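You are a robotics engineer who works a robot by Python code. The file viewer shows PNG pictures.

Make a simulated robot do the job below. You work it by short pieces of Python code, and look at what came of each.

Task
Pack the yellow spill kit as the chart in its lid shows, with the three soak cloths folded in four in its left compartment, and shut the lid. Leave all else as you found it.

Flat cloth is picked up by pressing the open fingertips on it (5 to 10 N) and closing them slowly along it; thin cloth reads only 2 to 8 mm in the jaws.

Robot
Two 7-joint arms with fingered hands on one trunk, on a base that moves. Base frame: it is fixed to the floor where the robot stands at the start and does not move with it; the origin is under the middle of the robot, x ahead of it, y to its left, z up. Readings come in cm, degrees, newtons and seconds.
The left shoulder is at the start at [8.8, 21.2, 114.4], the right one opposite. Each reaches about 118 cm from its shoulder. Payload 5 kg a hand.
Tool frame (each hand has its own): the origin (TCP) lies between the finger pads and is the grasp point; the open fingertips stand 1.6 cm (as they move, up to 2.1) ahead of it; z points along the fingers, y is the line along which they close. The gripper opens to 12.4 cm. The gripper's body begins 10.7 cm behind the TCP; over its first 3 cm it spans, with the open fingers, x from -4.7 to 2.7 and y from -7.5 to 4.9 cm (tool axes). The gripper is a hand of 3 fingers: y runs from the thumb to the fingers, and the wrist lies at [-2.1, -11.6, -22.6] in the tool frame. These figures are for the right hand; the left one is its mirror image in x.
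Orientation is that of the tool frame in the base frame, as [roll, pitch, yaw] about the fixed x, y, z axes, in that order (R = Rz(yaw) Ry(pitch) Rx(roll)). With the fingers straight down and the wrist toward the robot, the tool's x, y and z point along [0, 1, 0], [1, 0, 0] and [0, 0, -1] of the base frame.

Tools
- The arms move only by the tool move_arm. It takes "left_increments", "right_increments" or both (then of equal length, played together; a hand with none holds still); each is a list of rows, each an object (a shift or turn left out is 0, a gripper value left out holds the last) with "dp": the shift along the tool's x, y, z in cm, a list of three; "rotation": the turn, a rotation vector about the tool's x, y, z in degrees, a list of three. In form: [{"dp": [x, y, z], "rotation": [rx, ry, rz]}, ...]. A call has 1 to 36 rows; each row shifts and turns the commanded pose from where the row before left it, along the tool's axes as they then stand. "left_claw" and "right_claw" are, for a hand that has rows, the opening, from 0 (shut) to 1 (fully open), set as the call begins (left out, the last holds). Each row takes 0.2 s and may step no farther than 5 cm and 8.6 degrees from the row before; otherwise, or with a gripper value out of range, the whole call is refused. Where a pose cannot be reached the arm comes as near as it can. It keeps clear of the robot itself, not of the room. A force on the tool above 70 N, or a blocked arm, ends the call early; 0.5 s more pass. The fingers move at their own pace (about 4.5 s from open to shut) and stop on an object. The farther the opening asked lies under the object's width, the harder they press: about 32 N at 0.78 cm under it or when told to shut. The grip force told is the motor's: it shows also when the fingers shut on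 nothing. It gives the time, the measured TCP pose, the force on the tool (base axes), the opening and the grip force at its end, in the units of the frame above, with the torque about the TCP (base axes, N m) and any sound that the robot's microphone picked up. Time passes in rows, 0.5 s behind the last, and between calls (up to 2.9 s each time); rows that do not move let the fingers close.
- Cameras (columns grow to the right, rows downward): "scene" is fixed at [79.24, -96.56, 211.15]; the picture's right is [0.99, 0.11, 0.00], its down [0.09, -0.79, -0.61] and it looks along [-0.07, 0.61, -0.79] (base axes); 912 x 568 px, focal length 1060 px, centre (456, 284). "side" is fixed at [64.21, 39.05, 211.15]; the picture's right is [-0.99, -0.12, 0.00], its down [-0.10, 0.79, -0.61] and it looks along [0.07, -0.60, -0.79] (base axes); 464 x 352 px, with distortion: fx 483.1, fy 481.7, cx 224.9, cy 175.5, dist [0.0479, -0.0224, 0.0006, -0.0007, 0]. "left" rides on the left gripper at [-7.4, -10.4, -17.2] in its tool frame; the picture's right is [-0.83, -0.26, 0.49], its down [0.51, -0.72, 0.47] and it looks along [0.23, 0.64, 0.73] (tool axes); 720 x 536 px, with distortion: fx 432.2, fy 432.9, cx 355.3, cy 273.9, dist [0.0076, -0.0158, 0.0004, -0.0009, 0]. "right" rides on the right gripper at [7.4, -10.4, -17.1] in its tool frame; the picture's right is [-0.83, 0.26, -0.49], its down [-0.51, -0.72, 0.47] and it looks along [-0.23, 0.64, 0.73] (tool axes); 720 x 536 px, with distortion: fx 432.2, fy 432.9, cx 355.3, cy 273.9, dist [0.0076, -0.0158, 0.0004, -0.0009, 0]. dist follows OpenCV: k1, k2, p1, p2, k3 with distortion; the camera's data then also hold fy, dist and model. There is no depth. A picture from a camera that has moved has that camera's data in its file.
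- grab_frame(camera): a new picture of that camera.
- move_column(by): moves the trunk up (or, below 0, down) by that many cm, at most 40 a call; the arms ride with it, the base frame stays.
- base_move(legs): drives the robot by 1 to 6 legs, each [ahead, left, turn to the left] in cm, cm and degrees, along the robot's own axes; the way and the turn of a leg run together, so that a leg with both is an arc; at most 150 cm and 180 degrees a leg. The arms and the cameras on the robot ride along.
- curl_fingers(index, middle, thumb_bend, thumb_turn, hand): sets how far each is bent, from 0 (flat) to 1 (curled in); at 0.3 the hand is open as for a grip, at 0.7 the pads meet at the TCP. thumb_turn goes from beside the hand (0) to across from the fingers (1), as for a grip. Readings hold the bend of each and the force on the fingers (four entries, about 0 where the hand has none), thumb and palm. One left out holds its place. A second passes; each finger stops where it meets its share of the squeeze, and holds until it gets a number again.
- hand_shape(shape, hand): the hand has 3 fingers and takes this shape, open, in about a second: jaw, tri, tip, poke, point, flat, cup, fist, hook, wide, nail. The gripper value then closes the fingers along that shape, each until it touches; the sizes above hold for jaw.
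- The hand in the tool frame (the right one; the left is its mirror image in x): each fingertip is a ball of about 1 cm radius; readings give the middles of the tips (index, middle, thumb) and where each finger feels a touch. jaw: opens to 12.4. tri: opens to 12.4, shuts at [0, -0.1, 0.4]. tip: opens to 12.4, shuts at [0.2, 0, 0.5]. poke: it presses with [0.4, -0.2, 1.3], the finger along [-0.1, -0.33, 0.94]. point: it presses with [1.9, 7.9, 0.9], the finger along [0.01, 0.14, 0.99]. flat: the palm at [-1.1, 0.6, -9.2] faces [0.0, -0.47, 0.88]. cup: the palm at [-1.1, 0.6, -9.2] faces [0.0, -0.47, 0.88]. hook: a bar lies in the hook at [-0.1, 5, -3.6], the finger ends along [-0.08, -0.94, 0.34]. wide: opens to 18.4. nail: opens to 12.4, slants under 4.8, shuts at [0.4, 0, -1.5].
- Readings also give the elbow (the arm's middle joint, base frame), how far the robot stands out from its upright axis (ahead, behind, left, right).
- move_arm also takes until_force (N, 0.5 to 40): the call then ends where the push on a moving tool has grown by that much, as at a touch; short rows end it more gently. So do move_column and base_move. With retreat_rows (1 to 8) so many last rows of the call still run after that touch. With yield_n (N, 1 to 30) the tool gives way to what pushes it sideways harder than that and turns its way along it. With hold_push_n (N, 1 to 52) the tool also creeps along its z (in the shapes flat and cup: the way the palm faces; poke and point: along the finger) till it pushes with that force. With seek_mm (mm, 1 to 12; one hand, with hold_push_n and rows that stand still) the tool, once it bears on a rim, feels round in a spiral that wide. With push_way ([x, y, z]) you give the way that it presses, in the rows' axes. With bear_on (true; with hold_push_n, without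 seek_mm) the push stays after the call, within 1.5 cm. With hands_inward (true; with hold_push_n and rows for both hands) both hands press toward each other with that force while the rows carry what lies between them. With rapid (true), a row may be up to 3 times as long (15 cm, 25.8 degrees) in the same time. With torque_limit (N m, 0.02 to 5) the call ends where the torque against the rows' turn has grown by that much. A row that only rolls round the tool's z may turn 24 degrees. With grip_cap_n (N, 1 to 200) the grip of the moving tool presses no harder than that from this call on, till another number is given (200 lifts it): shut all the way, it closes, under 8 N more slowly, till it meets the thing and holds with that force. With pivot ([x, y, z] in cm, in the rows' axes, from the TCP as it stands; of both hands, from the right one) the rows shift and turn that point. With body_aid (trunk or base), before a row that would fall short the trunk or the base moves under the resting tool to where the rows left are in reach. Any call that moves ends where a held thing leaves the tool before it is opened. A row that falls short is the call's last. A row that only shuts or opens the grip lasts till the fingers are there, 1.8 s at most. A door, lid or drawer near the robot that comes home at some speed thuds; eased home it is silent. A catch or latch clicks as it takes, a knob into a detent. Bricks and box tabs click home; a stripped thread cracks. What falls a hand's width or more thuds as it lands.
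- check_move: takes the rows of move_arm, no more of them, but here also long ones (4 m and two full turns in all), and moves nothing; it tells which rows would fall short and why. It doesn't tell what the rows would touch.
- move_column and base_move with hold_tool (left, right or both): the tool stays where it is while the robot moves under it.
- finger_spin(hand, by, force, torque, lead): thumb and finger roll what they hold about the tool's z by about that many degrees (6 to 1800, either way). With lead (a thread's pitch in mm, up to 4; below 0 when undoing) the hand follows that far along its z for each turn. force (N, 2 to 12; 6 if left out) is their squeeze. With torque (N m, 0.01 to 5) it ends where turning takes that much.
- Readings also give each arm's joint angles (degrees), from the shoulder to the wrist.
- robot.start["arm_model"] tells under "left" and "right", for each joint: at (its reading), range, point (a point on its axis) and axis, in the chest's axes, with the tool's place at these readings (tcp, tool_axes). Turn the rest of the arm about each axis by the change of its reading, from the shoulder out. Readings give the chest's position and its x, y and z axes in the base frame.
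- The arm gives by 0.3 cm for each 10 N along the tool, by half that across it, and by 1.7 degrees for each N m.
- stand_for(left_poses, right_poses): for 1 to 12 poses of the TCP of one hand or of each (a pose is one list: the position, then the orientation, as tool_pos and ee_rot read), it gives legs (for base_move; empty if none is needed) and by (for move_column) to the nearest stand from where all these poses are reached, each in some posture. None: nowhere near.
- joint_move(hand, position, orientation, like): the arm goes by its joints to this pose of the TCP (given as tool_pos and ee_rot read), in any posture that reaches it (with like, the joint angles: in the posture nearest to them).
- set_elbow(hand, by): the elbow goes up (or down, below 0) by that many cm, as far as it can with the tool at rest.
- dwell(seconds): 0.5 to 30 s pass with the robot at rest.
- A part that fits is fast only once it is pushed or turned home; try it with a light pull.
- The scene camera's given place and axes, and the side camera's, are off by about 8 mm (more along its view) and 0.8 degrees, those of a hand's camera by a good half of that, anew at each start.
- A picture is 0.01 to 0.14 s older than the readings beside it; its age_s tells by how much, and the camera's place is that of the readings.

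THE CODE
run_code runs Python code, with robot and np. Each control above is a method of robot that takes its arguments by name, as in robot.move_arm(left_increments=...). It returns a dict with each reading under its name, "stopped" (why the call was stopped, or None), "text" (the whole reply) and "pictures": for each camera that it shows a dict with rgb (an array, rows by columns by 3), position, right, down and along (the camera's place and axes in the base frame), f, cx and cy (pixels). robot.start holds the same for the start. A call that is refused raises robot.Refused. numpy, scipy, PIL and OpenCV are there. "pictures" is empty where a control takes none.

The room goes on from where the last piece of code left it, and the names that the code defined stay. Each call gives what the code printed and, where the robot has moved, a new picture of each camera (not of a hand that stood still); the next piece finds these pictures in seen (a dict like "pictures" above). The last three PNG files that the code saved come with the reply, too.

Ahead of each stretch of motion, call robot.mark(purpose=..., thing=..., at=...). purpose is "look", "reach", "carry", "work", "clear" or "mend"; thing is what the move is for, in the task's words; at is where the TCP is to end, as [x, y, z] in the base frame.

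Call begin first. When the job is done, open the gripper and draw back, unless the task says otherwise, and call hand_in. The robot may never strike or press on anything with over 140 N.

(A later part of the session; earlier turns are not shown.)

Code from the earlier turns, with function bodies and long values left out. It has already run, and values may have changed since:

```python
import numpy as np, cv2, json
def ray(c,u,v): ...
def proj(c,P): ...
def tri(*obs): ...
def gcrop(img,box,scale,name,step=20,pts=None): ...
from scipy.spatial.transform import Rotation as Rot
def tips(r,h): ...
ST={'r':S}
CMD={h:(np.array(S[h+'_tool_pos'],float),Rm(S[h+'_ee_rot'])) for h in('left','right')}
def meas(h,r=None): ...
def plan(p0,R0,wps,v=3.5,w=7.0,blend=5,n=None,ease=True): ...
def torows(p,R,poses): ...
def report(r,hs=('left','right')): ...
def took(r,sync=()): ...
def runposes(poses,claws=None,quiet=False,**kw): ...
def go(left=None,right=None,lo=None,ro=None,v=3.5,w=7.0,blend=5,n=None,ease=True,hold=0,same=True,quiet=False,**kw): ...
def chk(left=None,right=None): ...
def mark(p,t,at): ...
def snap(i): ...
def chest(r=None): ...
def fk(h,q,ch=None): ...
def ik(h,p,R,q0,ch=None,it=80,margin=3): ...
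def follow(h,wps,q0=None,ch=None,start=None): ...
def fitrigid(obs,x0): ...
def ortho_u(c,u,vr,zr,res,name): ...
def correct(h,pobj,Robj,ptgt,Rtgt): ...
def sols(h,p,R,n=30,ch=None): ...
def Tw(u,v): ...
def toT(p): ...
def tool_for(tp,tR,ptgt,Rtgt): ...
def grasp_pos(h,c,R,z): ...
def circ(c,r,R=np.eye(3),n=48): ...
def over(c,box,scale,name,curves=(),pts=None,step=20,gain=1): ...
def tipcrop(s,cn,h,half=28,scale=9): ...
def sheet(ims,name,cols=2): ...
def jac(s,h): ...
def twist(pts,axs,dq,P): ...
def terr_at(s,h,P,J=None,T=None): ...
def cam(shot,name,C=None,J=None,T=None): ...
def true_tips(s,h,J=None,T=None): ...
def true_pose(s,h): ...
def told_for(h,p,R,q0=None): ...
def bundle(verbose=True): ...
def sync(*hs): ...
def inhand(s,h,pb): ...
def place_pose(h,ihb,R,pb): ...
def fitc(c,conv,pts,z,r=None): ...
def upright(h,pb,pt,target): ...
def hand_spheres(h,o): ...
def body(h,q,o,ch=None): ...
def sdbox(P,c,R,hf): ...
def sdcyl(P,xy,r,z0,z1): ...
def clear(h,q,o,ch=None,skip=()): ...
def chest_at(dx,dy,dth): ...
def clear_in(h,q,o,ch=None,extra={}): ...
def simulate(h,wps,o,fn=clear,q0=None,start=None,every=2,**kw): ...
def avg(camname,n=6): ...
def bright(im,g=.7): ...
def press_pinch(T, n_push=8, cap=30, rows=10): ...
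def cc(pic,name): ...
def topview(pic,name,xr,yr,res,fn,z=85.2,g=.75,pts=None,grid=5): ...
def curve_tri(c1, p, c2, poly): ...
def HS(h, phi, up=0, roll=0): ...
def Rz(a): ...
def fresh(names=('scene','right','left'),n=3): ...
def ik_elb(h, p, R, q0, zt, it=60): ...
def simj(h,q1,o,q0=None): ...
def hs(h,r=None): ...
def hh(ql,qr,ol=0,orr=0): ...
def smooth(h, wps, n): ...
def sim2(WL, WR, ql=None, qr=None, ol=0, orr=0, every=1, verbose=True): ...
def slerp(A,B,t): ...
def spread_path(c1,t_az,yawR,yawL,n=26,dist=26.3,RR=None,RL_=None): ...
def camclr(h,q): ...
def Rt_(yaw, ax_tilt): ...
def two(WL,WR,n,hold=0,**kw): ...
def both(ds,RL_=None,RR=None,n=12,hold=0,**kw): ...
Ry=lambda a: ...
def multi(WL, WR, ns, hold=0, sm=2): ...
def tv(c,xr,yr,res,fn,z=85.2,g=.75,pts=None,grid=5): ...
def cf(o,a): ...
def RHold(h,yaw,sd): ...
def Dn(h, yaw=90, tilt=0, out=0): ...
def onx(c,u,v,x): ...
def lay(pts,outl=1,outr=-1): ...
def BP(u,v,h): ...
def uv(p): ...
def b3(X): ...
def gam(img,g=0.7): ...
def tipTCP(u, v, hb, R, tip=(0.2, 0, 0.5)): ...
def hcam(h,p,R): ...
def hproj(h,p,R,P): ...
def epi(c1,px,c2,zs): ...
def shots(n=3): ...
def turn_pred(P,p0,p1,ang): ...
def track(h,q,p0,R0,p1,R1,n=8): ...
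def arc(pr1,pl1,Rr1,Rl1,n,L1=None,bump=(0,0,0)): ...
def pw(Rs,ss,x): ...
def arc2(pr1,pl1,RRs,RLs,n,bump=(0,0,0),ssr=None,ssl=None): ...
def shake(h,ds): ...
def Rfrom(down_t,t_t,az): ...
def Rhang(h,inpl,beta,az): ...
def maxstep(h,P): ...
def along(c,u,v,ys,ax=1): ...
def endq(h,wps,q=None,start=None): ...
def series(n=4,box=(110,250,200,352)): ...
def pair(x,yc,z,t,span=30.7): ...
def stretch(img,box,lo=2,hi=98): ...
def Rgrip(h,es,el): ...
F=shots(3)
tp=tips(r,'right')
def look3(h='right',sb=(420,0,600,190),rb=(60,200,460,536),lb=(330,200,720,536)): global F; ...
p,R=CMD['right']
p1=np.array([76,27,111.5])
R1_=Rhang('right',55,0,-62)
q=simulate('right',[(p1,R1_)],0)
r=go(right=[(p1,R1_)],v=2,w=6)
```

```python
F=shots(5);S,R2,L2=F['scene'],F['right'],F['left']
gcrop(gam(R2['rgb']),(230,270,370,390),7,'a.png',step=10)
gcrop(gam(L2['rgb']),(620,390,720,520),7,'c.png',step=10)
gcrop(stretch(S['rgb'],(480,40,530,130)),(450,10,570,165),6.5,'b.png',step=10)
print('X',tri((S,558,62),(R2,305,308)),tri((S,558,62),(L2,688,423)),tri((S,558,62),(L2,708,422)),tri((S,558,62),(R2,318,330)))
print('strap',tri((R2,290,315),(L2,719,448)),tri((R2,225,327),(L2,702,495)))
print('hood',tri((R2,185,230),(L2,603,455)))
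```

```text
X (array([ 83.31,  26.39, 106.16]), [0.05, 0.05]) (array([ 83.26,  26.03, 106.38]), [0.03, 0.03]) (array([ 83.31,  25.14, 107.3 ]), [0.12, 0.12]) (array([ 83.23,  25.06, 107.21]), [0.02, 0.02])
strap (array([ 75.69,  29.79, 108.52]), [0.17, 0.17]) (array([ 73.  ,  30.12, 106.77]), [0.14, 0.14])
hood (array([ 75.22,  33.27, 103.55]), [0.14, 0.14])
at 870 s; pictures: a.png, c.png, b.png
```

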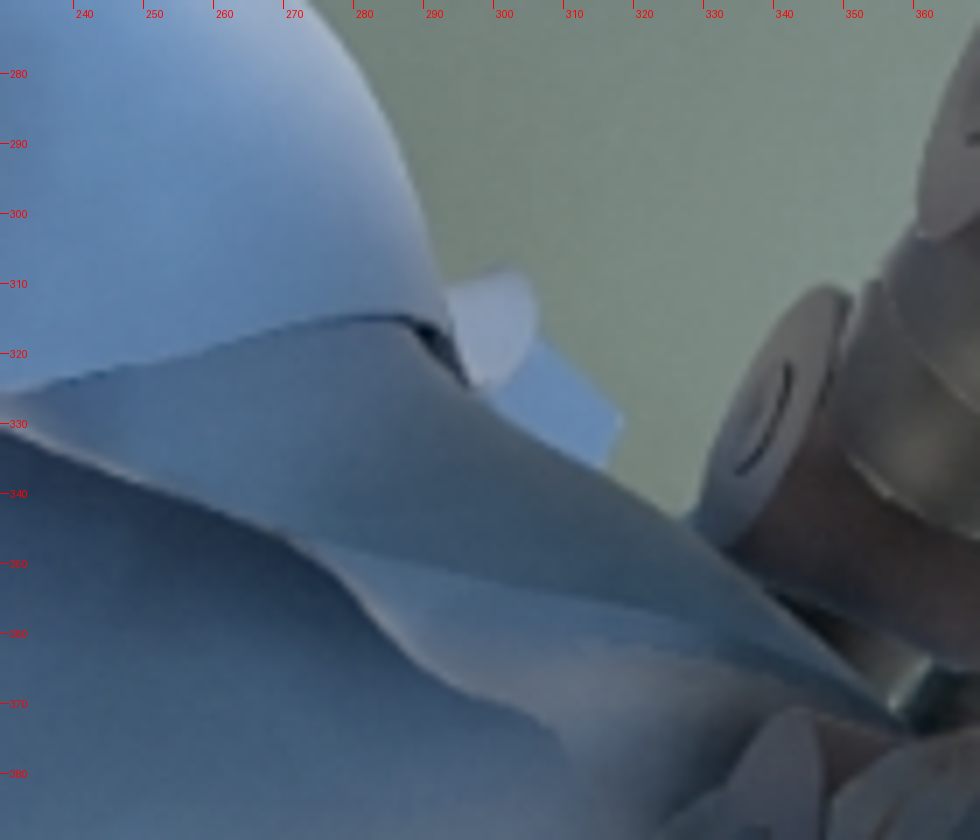

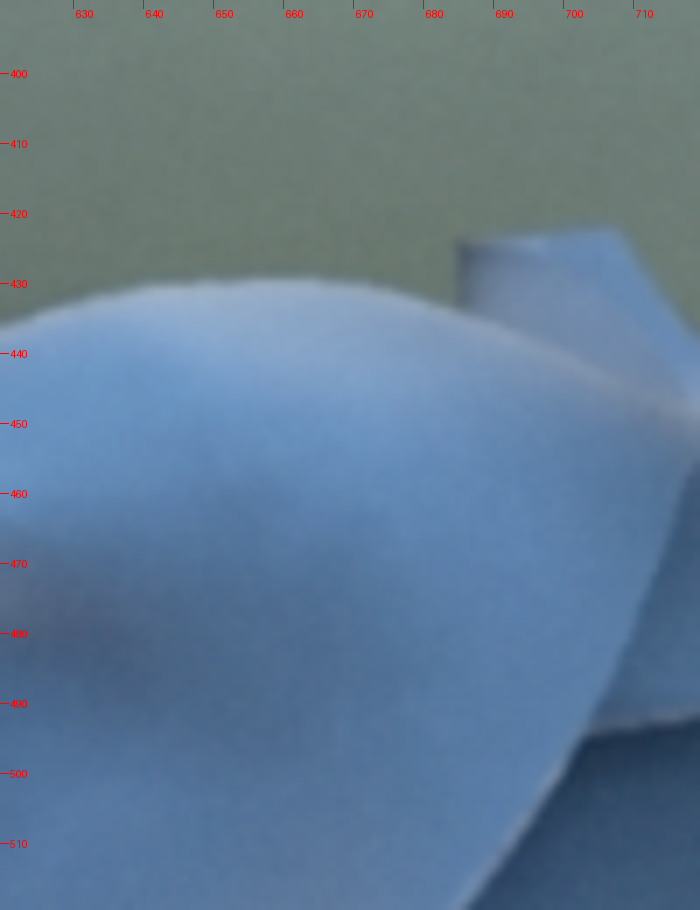

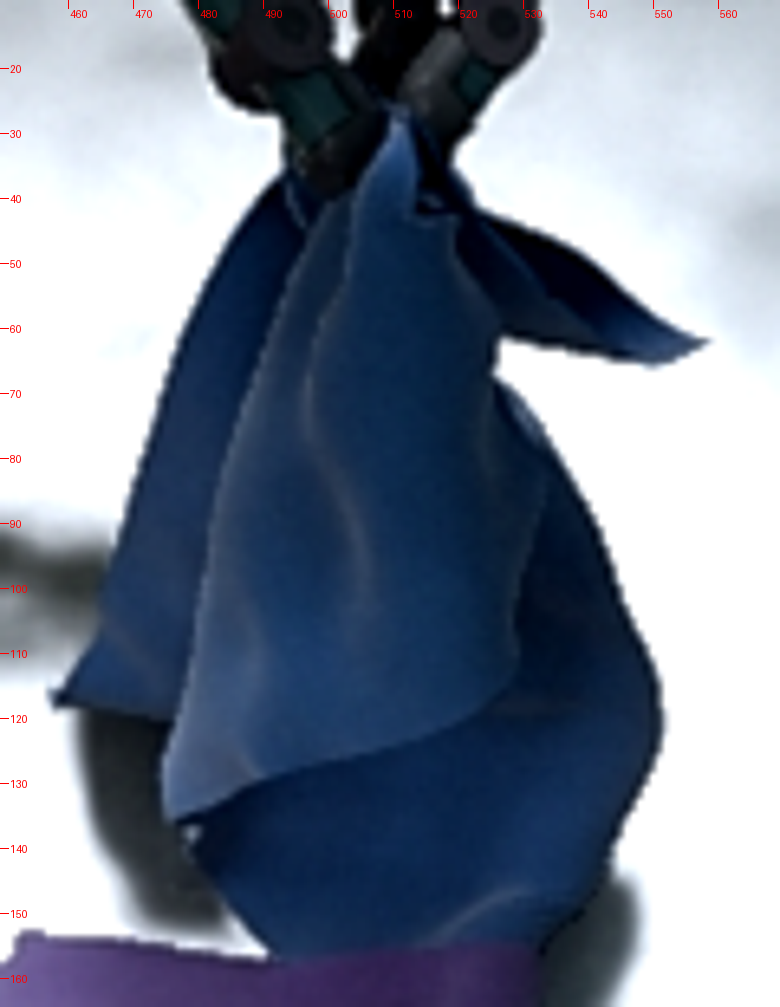

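```python
pr,Rr=CMD['right'];Xt=np.array([83.2,25.6,106.8]);root=np.array([78,27.5,107.3])
gp=Xt+(root-Xt)/np.linalg.norm(root-Xt)*2.6
res=[]
for rot in(0,30,50,70):
    Z=Rot.from_euler('z',rot,degrees=True).as_matrix()
    qr,er,mr,ptr=endq('right',[(pr,Z@Rr)]) if rot else (np.array(ST['r']['right_joint angles']),0,9,None)
    g=pr+Z@(gp-pr);caz=-20+rot
    for up in(-35,-55,-75):
      for dphi in(0,30,55):
        RL=HS('left',caz-180+dphi,up)
        pre=g-RL[:,2]*8
        ql,el,ml,ptl=endq('left',[(pre,RL),(g,RL)])
        print(rot,'phi',caz-180+dphi,up,'er',er,'el',el,'cam',ml,'hh',hh(ql,qr,4,0),ql.round(0),'turn',round(np.degrees(Rot.from_matrix(CMD['left'][1].T@RL).magnitude())))
```

```text
0 phi -200 -35 er 0 el 9.3 cam -6.2 hh -3.0 [ 129.   22. -144.   48.  -12.  112.  101.] turn 152
0 phi -170 -35 er 0 el 3.6 cam -4.5 hh -8.0 [ 121.   26. -136.   35.   -0.  112.  121.] turn 122
0 phi -145 -35 er 0 el 0.0 cam 1.1 hh 1.1 [101.  46. -75.  57. -38.  92. 155.] turn 97
0 phi -200 -55 er 0 el 2.2 cam -6.1 hh -2.6 [ 129.   21. -144.   42.  -12.  111.   89.] turn 153
0 phi -170 -55 er 0 el 0.0 cam -3.0 hh -1.4 [102.  39. -65.  55. -58. 106. 136.] turn 124
0 phi -145 -55 er 0 el 0.4 cam 1.9 hh -0.5 [116.  52. -96.  71. -39.  75. 147.] turn 101
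0 phi -200 -75 er 0 el 0.0 cam -5.8 hh -2.3 [112.  41. -83.  62. -55. 104. 103.] turn 155
0 phi -170 -75 er 0 el 0.0 cam -1.7 hh -1.0 [ 98.  47. -58.  73. -69.  93. 133.] turn 128
0 phi -145 -75 er 0 el 0.0 cam 3.2 hh -2.7 [-27. 138.  26.  85.  -9.  47. 120.] turn 107
30 phi -170 -35 er 0.0 el 4.0 cam -4.7 hh 1.4 [ 122.   28. -138.   36.   -0.  112.  120.] turn 122
30 phi -140 -35 er 0.0 el 0.0 cam 1.7 hh 2.8 [100.  50. -75.  59. -37.  89. 157.] turn 93
30 phi -115 -35 er 0.0 el 0.6 cam 4.4 hh 1.1 [ 126.   62. -118.   80.  -13.   53.  156.] turn 68
30 phi -170 -55 er 0.0 el 0.0 cam -3.4 hh 3.2 [102.  41. -66.  54. -58. 107. 134.] turn 124
30 phi -140 -55 er 0.0 el 0.7 cam 2.3 hh 1.6 [ 123.   55. -107.   73.  -33.   70.  146.] turn 96
30 phi -115 -55 er 0.0 el 0.0 cam 4.3 hh -0.5 [-22. 137.  12.  89.  18.  40. 128.] turn 73
30 phi -170 -75 er 0.0 el 0.0 cam -2.0 hh 1.2 [ 97.  48. -58.  73. -68.  94. 131.] turn 128
30 phi -140 -75 er 0.0 el 0.0 cam 3.5 hh -0.9 [-23. 138.  20.  87.  -4.  45. 119.] turn 102
30 phi -115 -75 er 0.0 el 0.0 cam 6.6 hh -2.7 [100.  65. -70.  98.  94. -60.  10.] turn 82
50 phi -150 -35 er 0.0 el 0.0 cam -0.4 hh 3.1 [ 98.  44. -65.  52. -45. 102. 153.] turn 102
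50 phi -120 -35 er 0.0 el 0.5 cam 3.8 hh 2.8 [ 120.   62. -109.   77.  -18.   61.  157.] turn 73
50 phi -95 -35 er 0.0 el 0.0 cam 5.9 hh 1.1 [-26. 119.  24.  96.  15.  29. 143.] turn 48
50 phi -150 -55 er 0.0 el 0.0 cam 0.8 hh 3.2 [ 97.  51. -62.  67. -57.  91. 149.] turn 105
50 phi -120 -55 er 0.0 el 0.0 cam 3.9 hh 1.6 [-25. 132.  19.  86.   6.  45. 132.] turn 78
50 phi -95 -55 er 0.0 el 0.0 cam 8.1 hh -0.5 [ 99.  72. -74. 101. 101. -45.  29.] turn 56
50 phi -150 -75 er 0.0 el 0.0 cam 2.4 hh 1.2 [-30. 131.  35.  83. -19.  55. 121.] turn 111
50 phi -120 -75 er 0.0 el 0.0 cam 5.3 hh -0.9 [-14. 143.   6.  97.  11.  28. 122.] turn 86
50 phi -95 -75 er 0.0 el 0.0 cam 8.7 hh -2.7 [115.  70. -89. 106.  80. -53.  40.] turn 68
70 phi -130 -35 er 0.0 el 0.0 cam 2.9 hh 3.1 [101.  59. -78.  71. -34.  77. 161.] turn 83
70 phi -100 -35 er 0.0 el 0.0 cam 5.6 hh 2.8 [-29. 116.  30.  93.   5.  35. 148.] turn 53
70 phi -75 -35 er 0.0 el 0.0 cam 8.7 hh 1.1 [101.  81. -86. 110.  92. -20.  59.] turn 29
70 phi -130 -55 er 0.0 el 0.0 cam 3.0 hh 3.2 [-31. 128.  31.  82.  -7.  55. 135.] turn 87
70 phi -100 -55 er 0.0 el 0.0 cam 5.0 hh 1.6 [-13. 143.  -3. 100.  45.  30. 114.] turn 60
70 phi -75 -55 er 0.0 el 0.0 cam 9.0 hh -0.5 [116.  77. -95. 113.  73. -39.  70.] turn 41
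70 phi -130 -75 er 0.0 el 0.0 cam 4.3 hh 1.2 [-15. 142.   7.  94.  10.  37. 114.] turn 94
70 phi -100 -75 er 0.0 el 0.0 cam 8.2 hh -0.9 [110.  71. -82. 106.  85. -54.  31.] turn 72
70 phi -75 -75 er 0.0 el 0.0 cam 9.1 hh -2.7 [ 125.   71. -101.  114.   65.  -58.   71.] turn 57
at 870 s; pictures: none, as the robot has not moved
```

```python
rot=80;Z=Rot.from_euler('z',rot,degrees=True).as_matrix()
pr1=np.array([76,28,111.5]);RR=Z@Rr
g=pr1+Z@(gp-pr);RL=HS('left',-100,-32);pre=g-RL[:,2]*9+[0,0,-1]
print(g,pre)
A,B=two([(pre,RL)],[(pr1,RR)],14)
print(maxstep('left',A),maxstep('right',B))
sim2(A,B,ol=4.5,every=4)
print(hproj('left',pre,RL,[g,pr1]))
```

```text
[ 77.33  32.61 107.03] [ 78.66  40.12 110.8 ]
(np.float64(2.07), np.float64(6.18)) (np.float64(0.12), np.float64(9.4))
0 L [ 67.  50. 102.] [ 138.  106. -131.  117.   37.   -8.  115.] [  2.  66. 120.] R [ 76.  27. 112.] [ 120.  -15.  -97.   79.   38. -105.   39.] [ 56.  -8. 131.] hh 11.8
4 L [ 70.  47. 104.] [ 65.  98. -64. 110.  25.   8. 133.] [ 10.  67. 130.] R [ 76.  27. 112.] [122.  -6. -97.  93.  34. -91.  33.] [ 58. -14. 132.] hh 14.0
8 L [ 75.  43. 108.] [-16. 102.  20.  95.  -3.  33. 157.] [ 21.  66. 133.] R [ 76.  28. 112.] [122.   8. -98. 105.  32. -57.  15.] [ 59. -26. 132.] hh 9.0
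12 L [ 78.  40. 111.] [-27. 113.  29.  84.   4.  47. 151.] [ 29.  63. 137.] R [ 76.  28. 112.] [ 125.   14. -102.  104.   42.  -31.   -1.] [ 58. -31. 135.] hh 8.3
13 L [ 79.  40. 111.] [-28. 114.  29.  83.   5.  48. 150.] [ 29.  62. 137.] R [ 76.  28. 112.] [ 125.   14. -103.  103.   43.  -29.   -3.] [ 58. -31. 135.] hh 8.2
{'ikL': (-0.0, 0), 'ikR': (-0.0, 0)}
[[426. 401.]
 [530. 370.]]
at 870 s; pictures: none, as the robot has not moved
```

```python
rot=88;Z=Rot.from_euler('z',rot,degrees=True).as_matrix()
pr1=np.array([76,28,111.5]);RR=Z@Rr
g=pr1+Z@(gp-pr);RL=HS('left',-88,-32);pre=g-RL[:,2]*8.5+[0,0,-1.5]
A,B=two([(pre,RL)],[(pr1,RR)],18)
print(maxstep('left',A),maxstep('right',B))
sim2(A,B,ol=4.5,every=6)
mark('mend','blue soak cloth',pre)
r=runposes({'left':A,'right':B})
look3(rb=(0,150,460,536),lb=(300,250,660,536))
```

```text
(np.float64(1.48), np.float64(3.77)) (np.float64(0.09), np.float64(8.14))
0 L [ 67.  50. 102.] [ 139.  107. -132.  117.   36.   -8.  115.] [  2.  66. 120.] R [ 76.  27. 112.] [ 120.  -15.  -97.   79.   38. -105.   39.] [ 56.  -8. 131.] hh 11.8
6 L [ 70.  47. 105.] [ 66.  99. -65. 112.  35.   6. 123.] [ 10.  67. 131.] R [ 76.  27. 112.] [122.  -4. -97.  96.  33. -86.  30.] [ 58. -16. 132.] hh 13.5
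12 L [ 75.  42. 109.] [ -3. 104.   6. 100.   3.  25. 155.] [ 20.  66. 135.] R [ 76.  28. 112.] [ 123.   13. -100.  105.   38.  -39.    3.] [ 58. -30. 133.] hh 8.3
17 L [ 76.  40. 110.] [-12. 109.  14.  96.   5.  32. 153.] [ 24.  64. 138.] R [ 76.  28. 112.] [ 131.   14. -109.  101.   52.  -16.  -11.] [ 57. -32. 139.] hh 7.9
{'hh': (7.9, 15), 'ikL': (-0.0, 0), 'ikR': (-0.0, 0)}
left pos [ 76.39  39.97 109.98] rot [-180.    57.8   92.1] F [ 0.3  1.3 -0.4] T [-0.15  0.   -0.17] open 4.45 grip 0.1 elb [ 24.  63. 140.] q [-10. 112.  10.  96.  13.  32. 147.]
right pos [ 76.17  27.95 111.63] rot [-179.6   55.3 -154. ] F [-2.9  0.  -0.9] T [ 0.05 -0.34 -0.41] open 0.0 grip 30.1 elb [ 58. -33. 134.] q [ 124.   16. -102.  102.   57.  -22.  -22.]
  | left joints allow a turn about the tool's z of: [130.0, -40.0] | right joints allow a turn about the tool's z of: [190.0, -10.0]
at 876 s; pictures: scene, right, left, side, a.png, b.png, c.png
```

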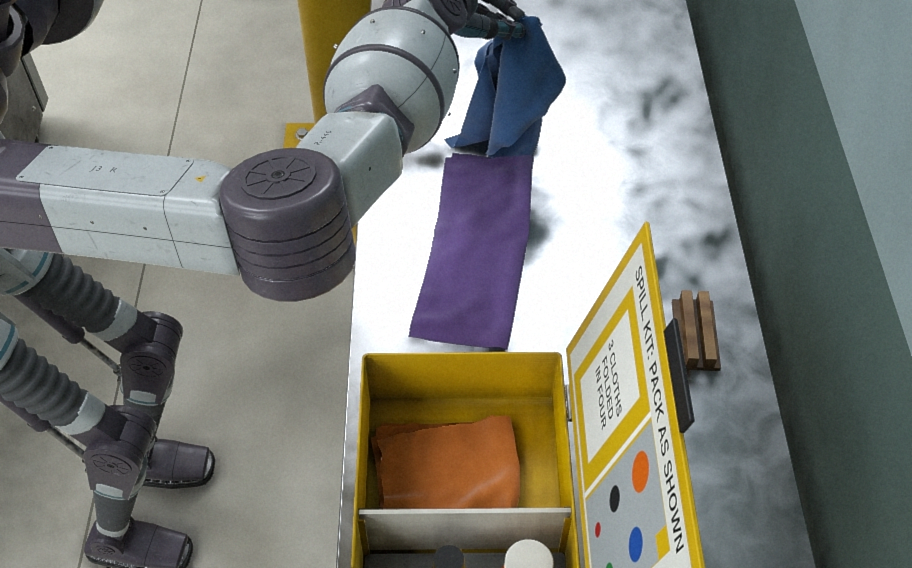

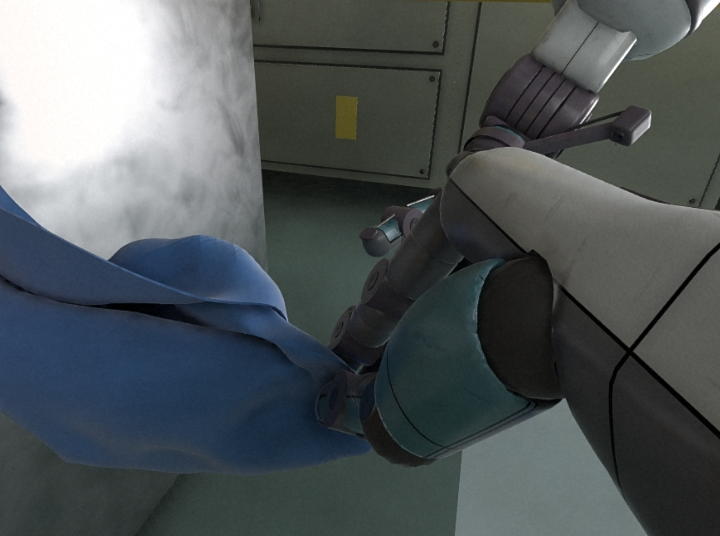

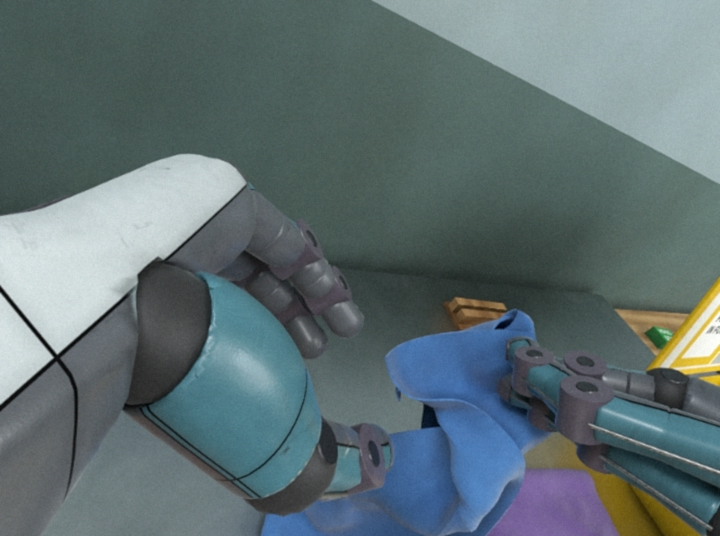

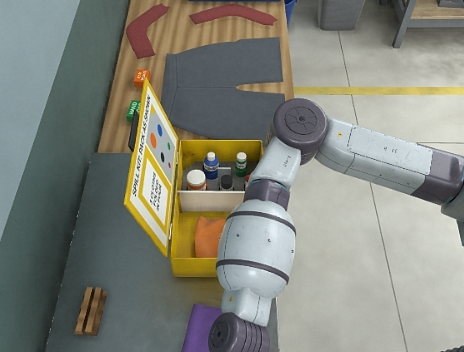

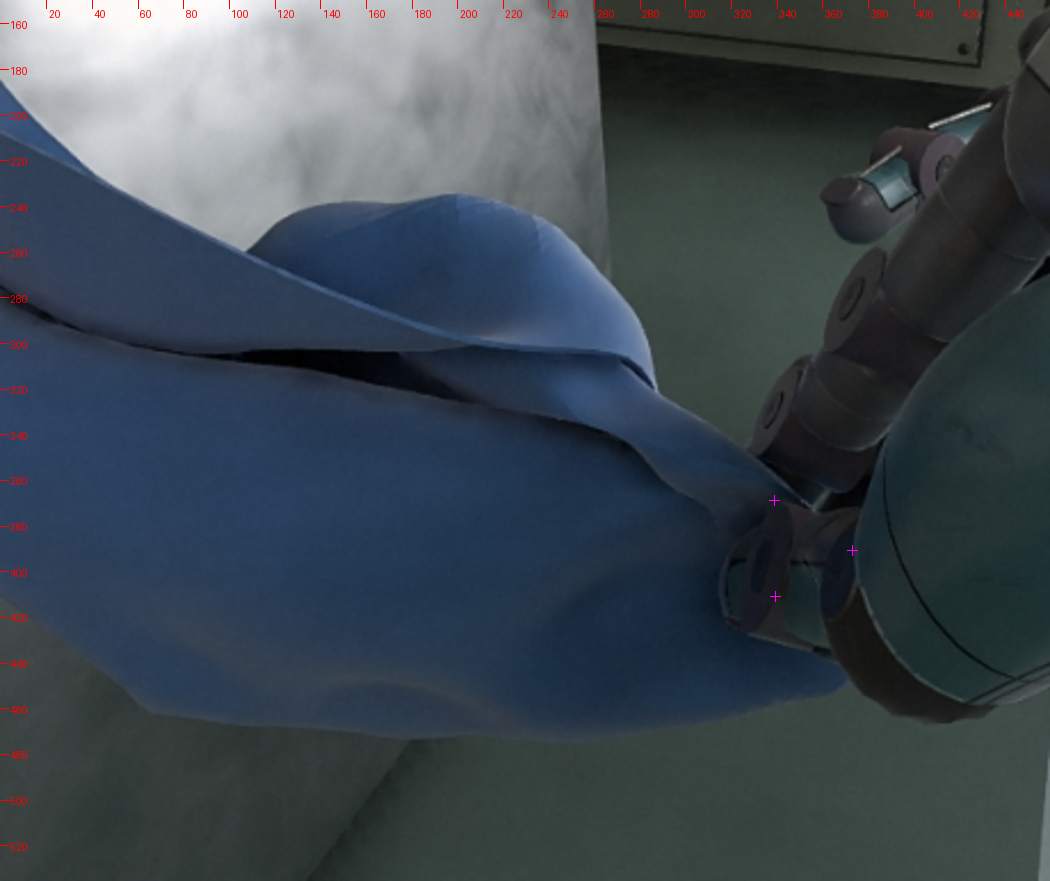

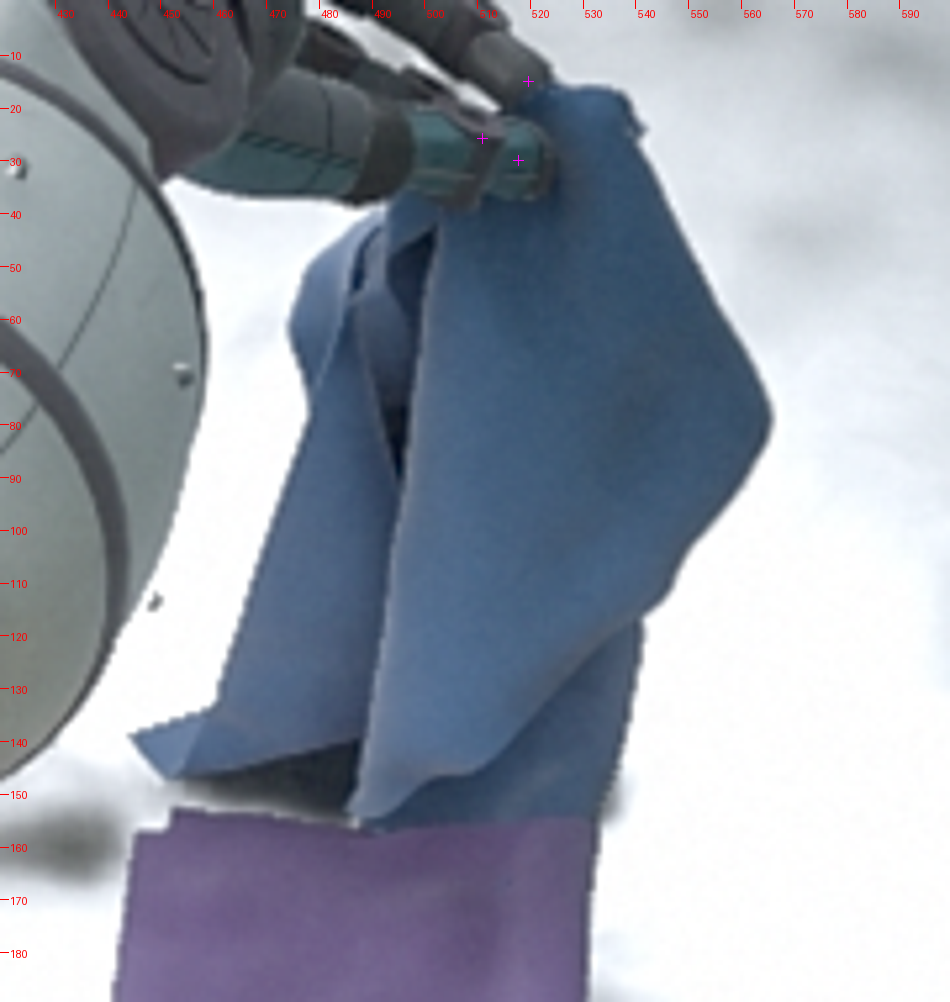

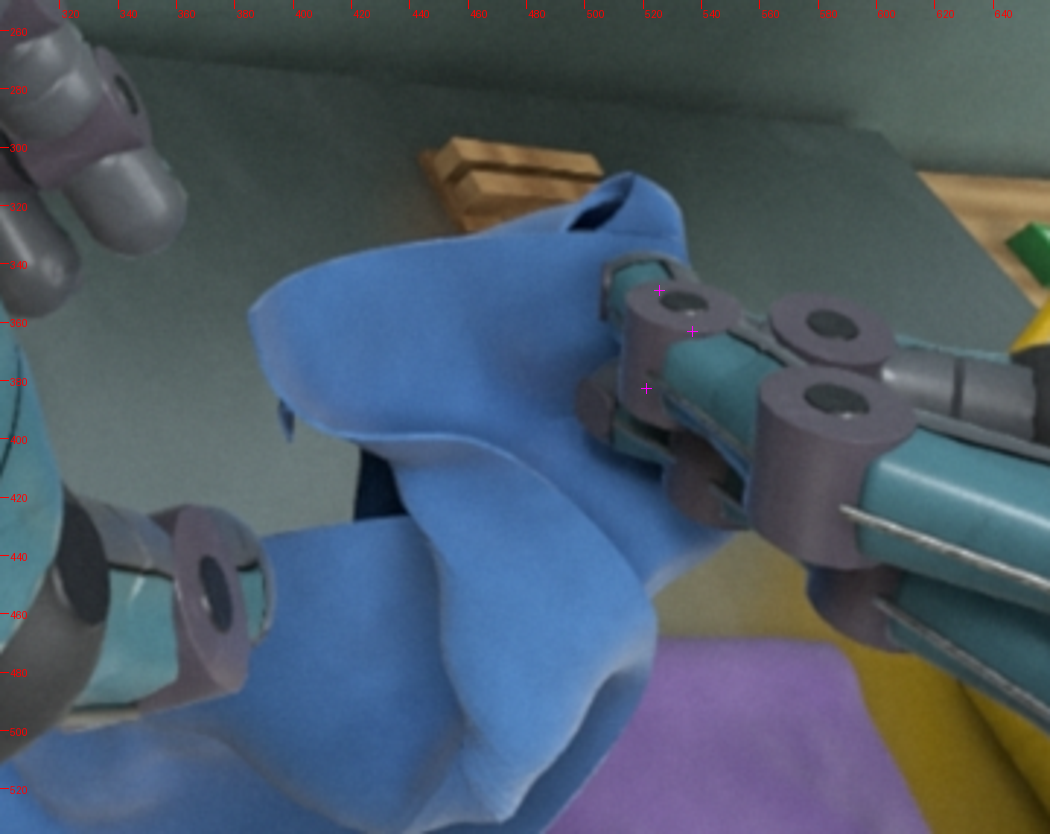

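```python
F=shots(10);S,R2,L2=F['scene'],F['right'],F['left']
gcrop(stretch(L2['rgb'],(400,345,500,480),1,99),(365,295,565,495),5.2,'a.png',step=10)
gcrop(stretch(S['rgb'],(470,45,540,130),1,99),(430,0,580,165),6,'b.png',step=10)
gcrop(L2['rgb'],(240,380,560,536),3.4,'c.png',step=20)
```

```text
at 876 s; pictures: a.png, b.png, c.png
```

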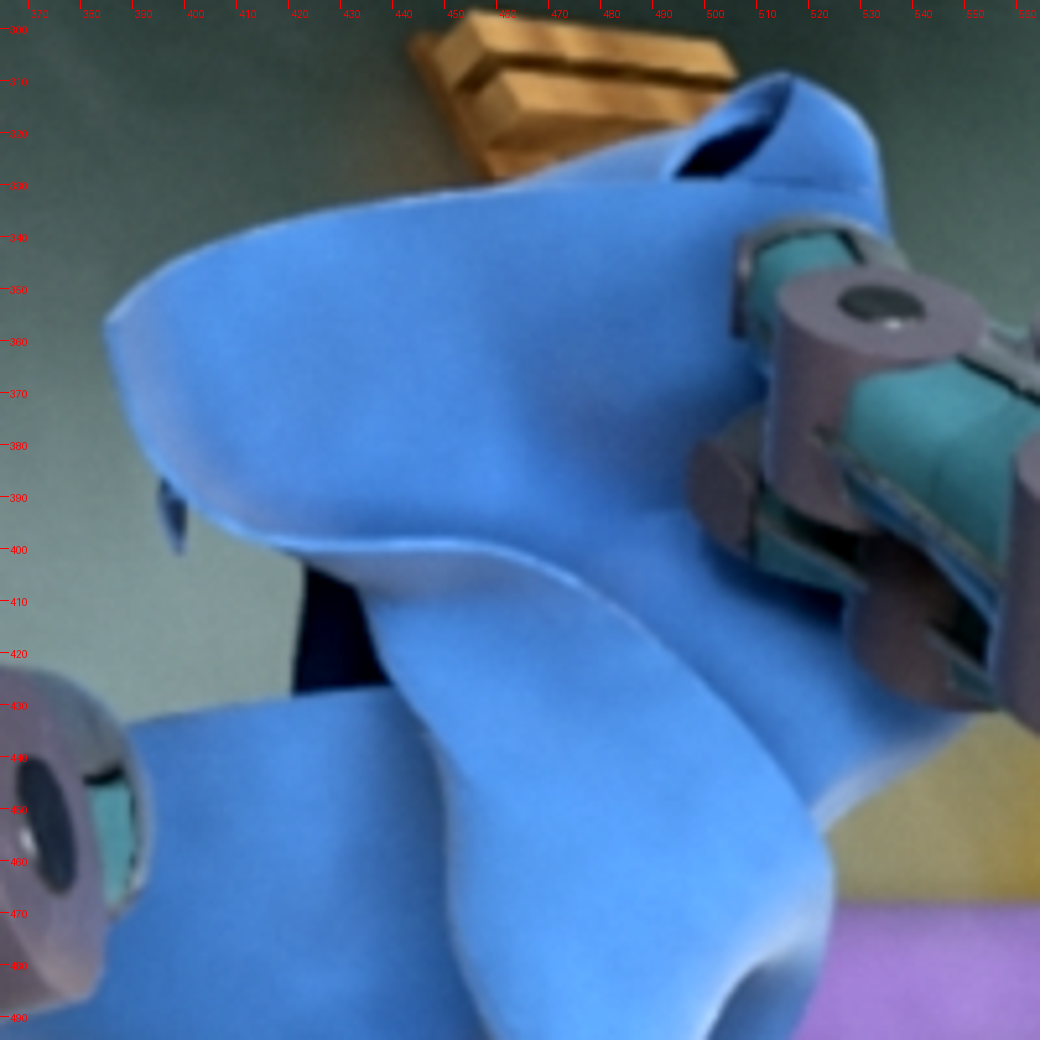

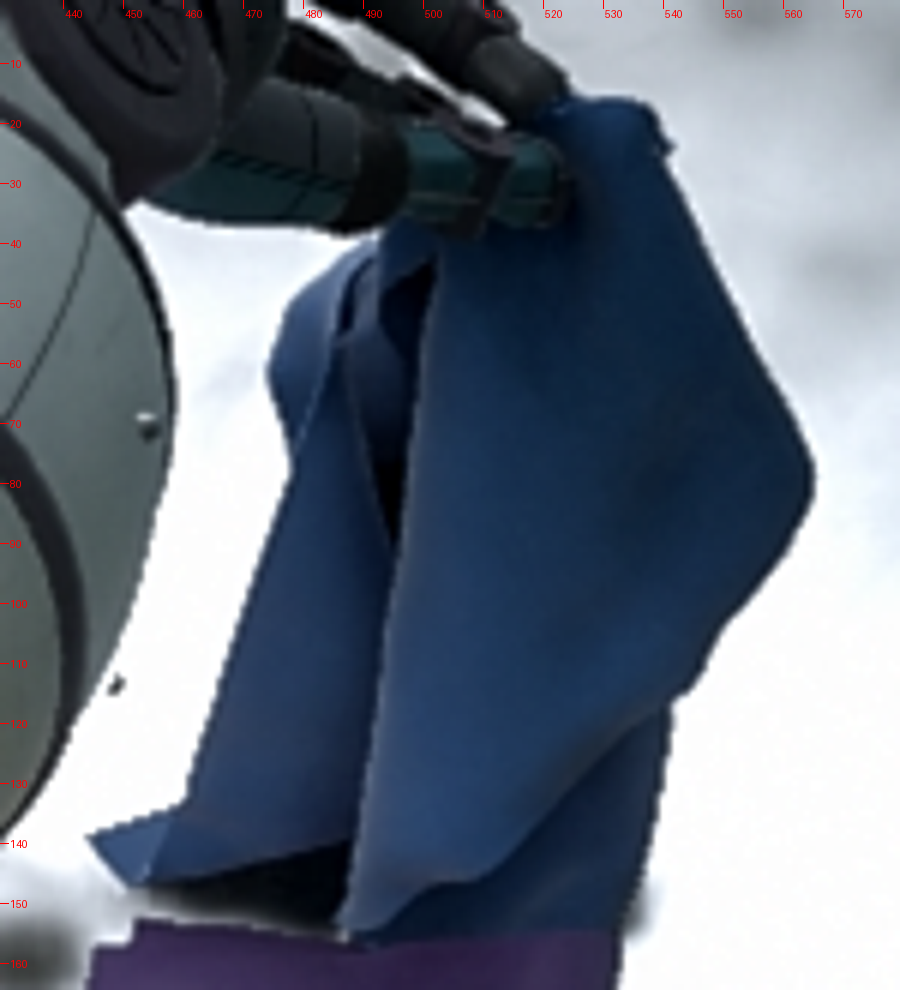

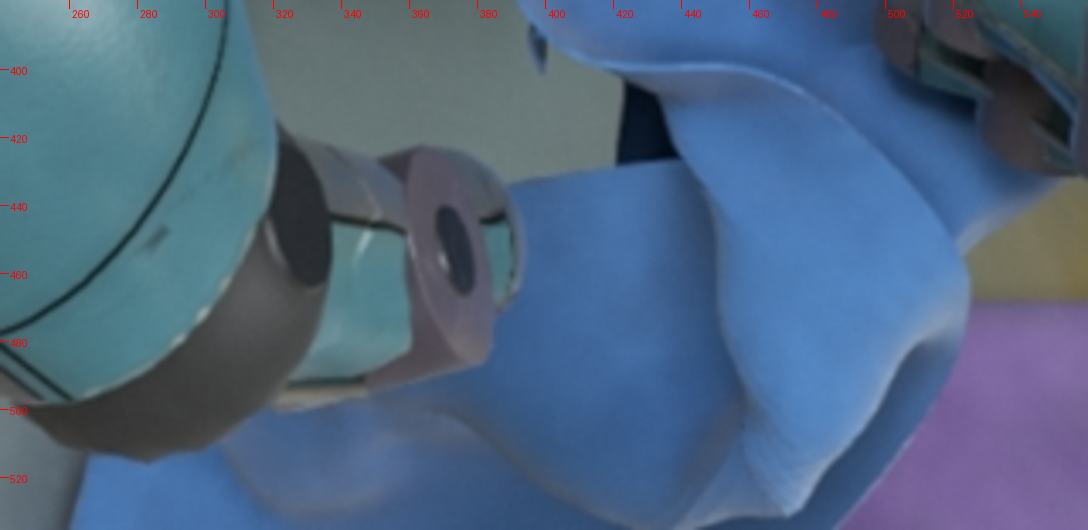

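```python
Fa=F;La=F['left']
pr1,RR=meas('right',ST['r']);Z=RR@Rr.T
for nm,P_ in dict(tip=(83.2,25.1,107.2),vert=(83.3,26.3,106.2),strap=(75.7,29.8,108.5),s2=(73,30.1,106.8)).items():
    w=pr1+Z@(np.array(P_)-pr);print(nm,w.round(1),proj(La,w).round(0))
for nm,p in dict(X=(385,357),l1=(400,343),l2=(440,333),l3=(490,329),s1=(393,382),s2=(415,398),s3=(460,400),s4=(500,428)).items():
    o,d=ray(La,*p);print(nm,[(o+d*t).round(1).tolist() for t in(23,25,27)])
print('Y',tri((La,398,400),(F['scene'],566,78)),tri((La,398,400),(F['scene'],560,92)))
qr=np.array(ST['r']['right_joint angles'])
for es in[(-.2,-.6,-.77),(-.45,-.55,-.7),(-.65,-.45,-.6)]:
  for el in[(0,-.8,.6)]:
    RL=Rgrip('left',es,el);g=np.array([77.3,32.2,107.3]);pre=g-RL[:,2]*7
    ql,e,m,ptl=endq('left',[(pre,RL),(g,RL)]);print(es,ql.round(0),e,m,'hh',hh(ql,qr,3.5,0),round(np.degrees(Rot.from_matrix(CMD['left'][1].T@RL).magnitude())))
```

```text
tip [ 78.4  35.1 107.3] [[387. 373.]]
vert [ 77.2  35.2 106.3] [[382. 400.]]
strap [ 73.4  27.8 108.6] [[525. 441.]]
s2 [ 73.   25.1 106.9] [[539. 459.]]
X [[77.4, 37.1, 110.1], [78.4, 36.0, 108.8], [79.4, 34.9, 107.5]]
l1 [[77.8, 36.5, 110.9], [78.8, 35.4, 109.7], [79.9, 34.2, 108.4]]
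l2 [[77.6, 35.0, 112.4], [78.6, 33.7, 111.2], [79.6, 32.4, 110.1]]
l3 [[76.8, 33.2, 114.0], [77.8, 31.8, 113.0], [78.7, 30.3, 112.0]]
s1 [[76.3, 36.7, 109.6], [77.2, 35.6, 108.3], [78.1, 34.4, 106.9]]
s2 [[75.3, 35.8, 109.8], [76.1, 34.6, 108.5], [76.9, 33.4, 107.1]]
s3 [[74.5, 34.2, 111.0], [75.3, 32.8, 109.8], [76.0, 31.4, 108.5]]
s4 [[72.8, 32.9, 111.5], [73.4, 31.4, 110.3], [74.0, 30.0, 109.1]]
Y (array([ 83.08,  28.71, 100.01]), [1.94, 1.94]) (array([83.06, 27.54, 98.57]), [1.15, 1.15])
(-0.2, -0.6, -0.77) [-14. 133.   7.  97.   7.  30. 153.] 0.0 6.0 hh 2.2 24
(-0.45, -0.55, -0.7) [-21. 139.   9.  85.   6.  50. 156.] 0.0 4.8 hh 2.4 35
(-0.65, -0.45, -0.6) [-29. 143.  14.  74.   1.  68. 161.] 0.0 3.7 hh 2.6 47
at 876 s; pictures: none, as the robot has not moved
```

```python
RL=Rgrip('left',(-.15,-.62,-.77),(-.05,-.78,.62));g=np.array([78.9,33.0,108.5]);pre=g-RL[:,2]*6.5
ql,e,m,ptl=endq('left',[(pre,RL),(g,RL)]);print(ql.round(0),e,m,hh(ql,qr,3,0),pre)
mark('mend','blue soak cloth',pre)
r=go(left=[(pre,RL)],lo=3.0,v=2,w=5)
F=shots(6);tp=tips(r,'left');print(tp)
gcrop(stretch(F['left']['rgb'],(390,380,480,480),1,99),(300,290,560,536),4,'a.png',step=10,pts=proj(F['left'],[[78.9,35.4,108.1],[78.6,33.7,111.2],[75.3,32.8,109.8],g]))
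gcrop(F['right']['rgb'],(160,160,460,460),3,'b.png')
```

```text
[-15. 130.  10.  95.   7.  30. 150.] 0.0 6.0 2.9 [ 79.88  37.03 113.51]
left pos [ 79.85  37.03 113.38] rot [-173.5   39.2   86.4] F [ 0.4  1.7 -0.8] T [-0.25  0.07 -0.15] open 3.02 grip 0.1 elb [ 32.  55. 150.] q [-11. 130.   8.  90.   6.  38. 152.]
  | left joints allow a turn about the tool's z of: [110.0, -20.0]
[[ 82.16  35.81 113.3 ]
 [ 82.41  37.54 111.86]
 [ 77.26  37.19 113.32]]
at 878 s; pictures: scene, left, side, a.png, b.png
```

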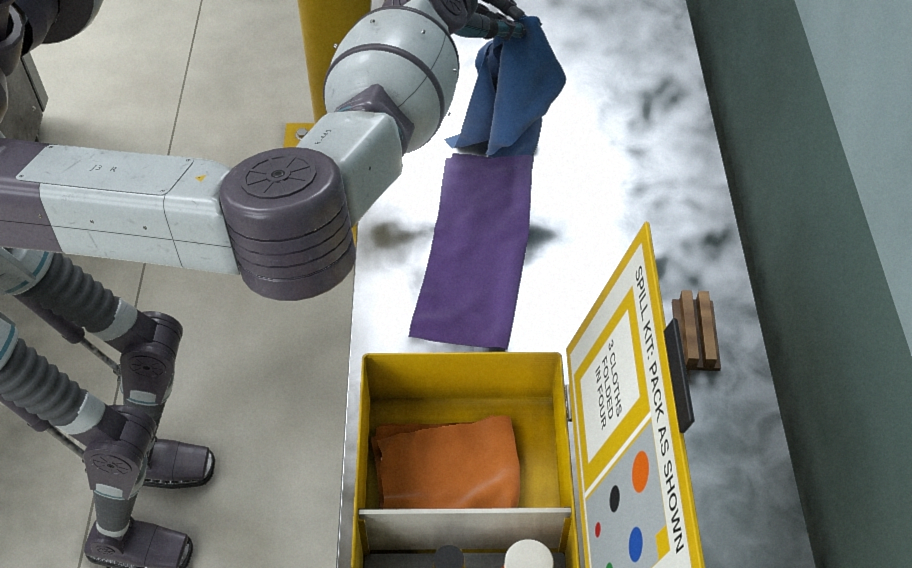

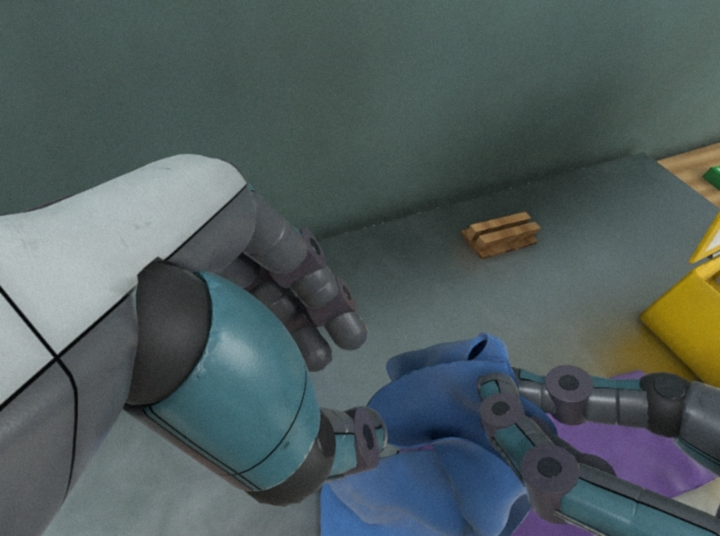

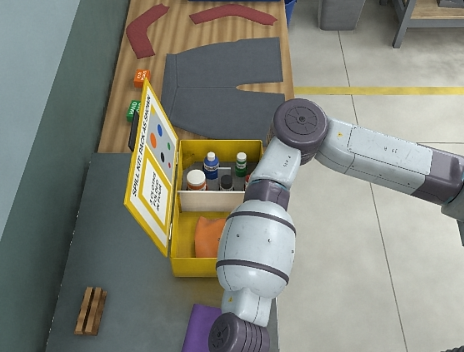

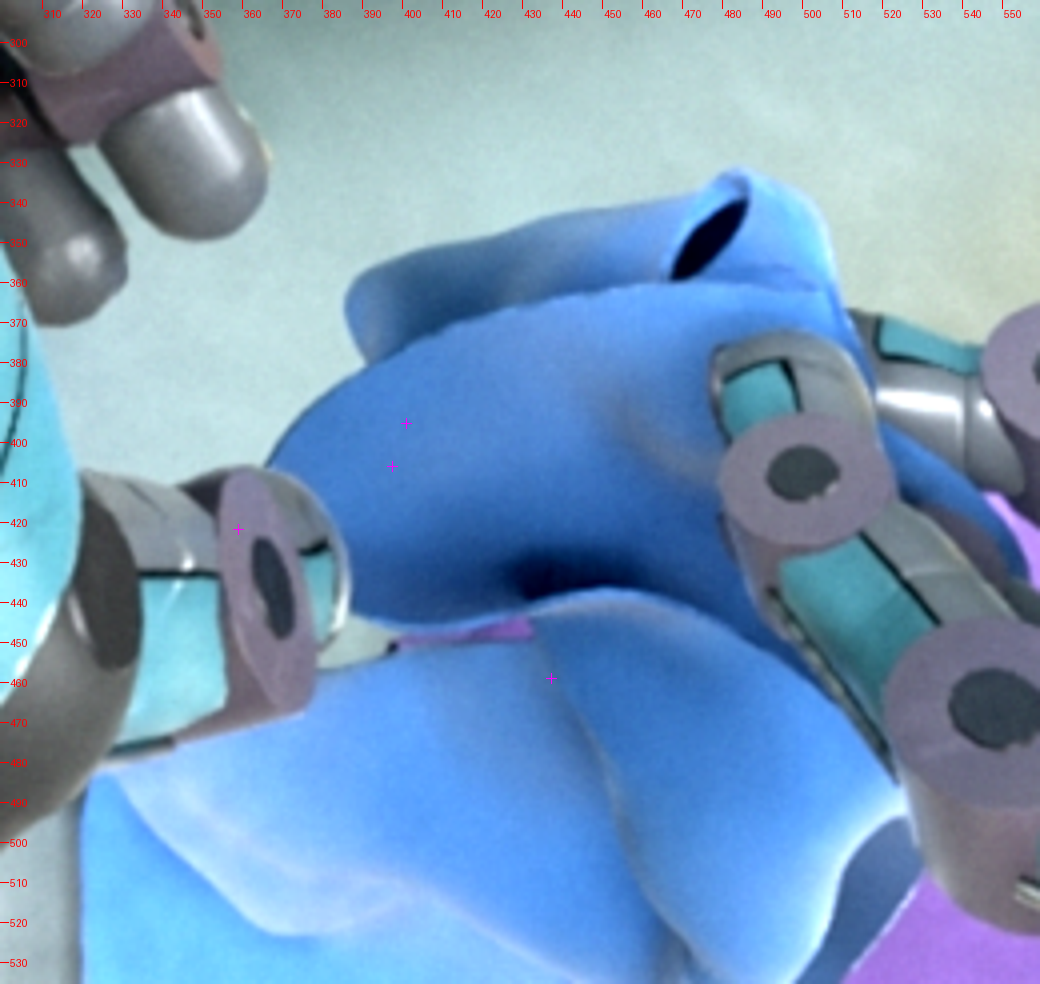

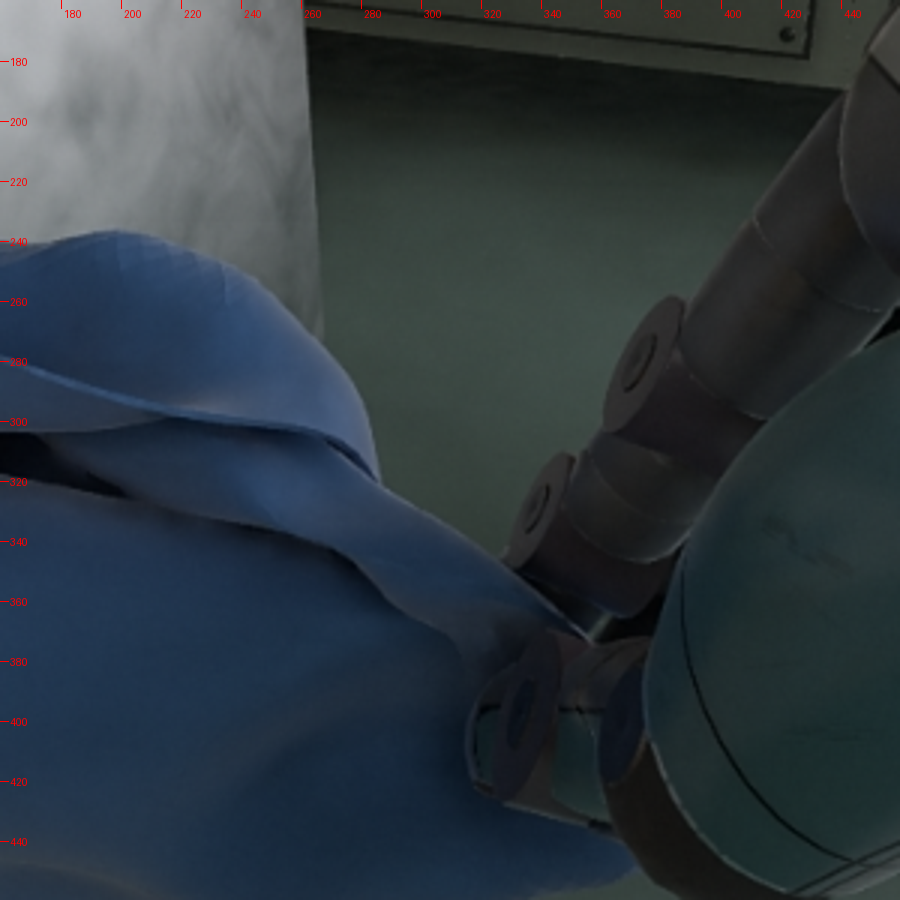

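```python
Lb=F['left'];print(np.round(La['position'],1),np.round(Lb['position'],1))
le=[(385,357),(398,344),(415,337),(440,333),(470,330),(500,329),(530,330)]
se=[(385,357),(387,365),(393,382),(403,393),(415,398),(440,399),(462,400),(480,410),(500,428),(520,450)]
for p in [(367,405),(385,383),(410,371),(440,363),(470,360),(500,362)]: print('long',p,curve_tri(Lb,p,La,le))
for p in [(387,440),(410,446),(435,441),(455,437),(475,443),(500,462)]: print('short',p,curve_tri(Lb,p,La,se))
print('loop',tri((La,516,309),(Lb,484,332)),tri((La,493,328),(Lb,467,359)))
print('Ycurl',tri((Lb,387,363),(F['scene'],566,78)))
print(tips(ST['r'],'right'))
```

```text
[ 66.   50.  125.4] [ 72.2  43.  132.1]
long (367, 405) (array([ 79.8 ,  34.43, 107.71]), 0.0)
long (385, 383) (array([ 80.66,  32.86, 107.91]), 0.0)
long (410, 371) (array([ 80.54,  31.44, 108.88]), 0.0)
long (440, 363) (array([ 79.99,  30.07, 110.16]), 0.02)
long (470, 360) (array([ 79.09,  29.13, 111.63]), 0.01)
long (500, 362) (array([ 77.98,  28.56, 113.09]), 0.0)
short (387, 440) (array([ 77.82,  33.69, 106.43]), 0.01)
short (410, 446) (array([ 76.88,  32.79, 107.15]), 0.0)
short (435, 441) (array([ 76.53,  31.45, 107.68]), 0.0)
short (455, 437) (array([ 76.3 ,  30.24, 107.83]), 0.0)
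short (475, 443) (array([ 75.57,  29.29, 107.91]), 0.01)
short (500, 462) (array([ 74.14,  28.63, 108.19]), 0.02)
loop (array([ 79.88,  28.15, 112.87]), [0.06, 0.06]) (array([ 79.28,  29.18, 111.46]), [0.04, 0.04])
Ycurl (array([ 84.77,  28.97, 100.82]), [0.07, 0.07])
[[ 75.92  28.36 110.71]
 [ 77.08  28.8  112.38]
 [ 76.99  26.75 111.29]]
at 878 s; pictures: none, as the robot has not moved
```

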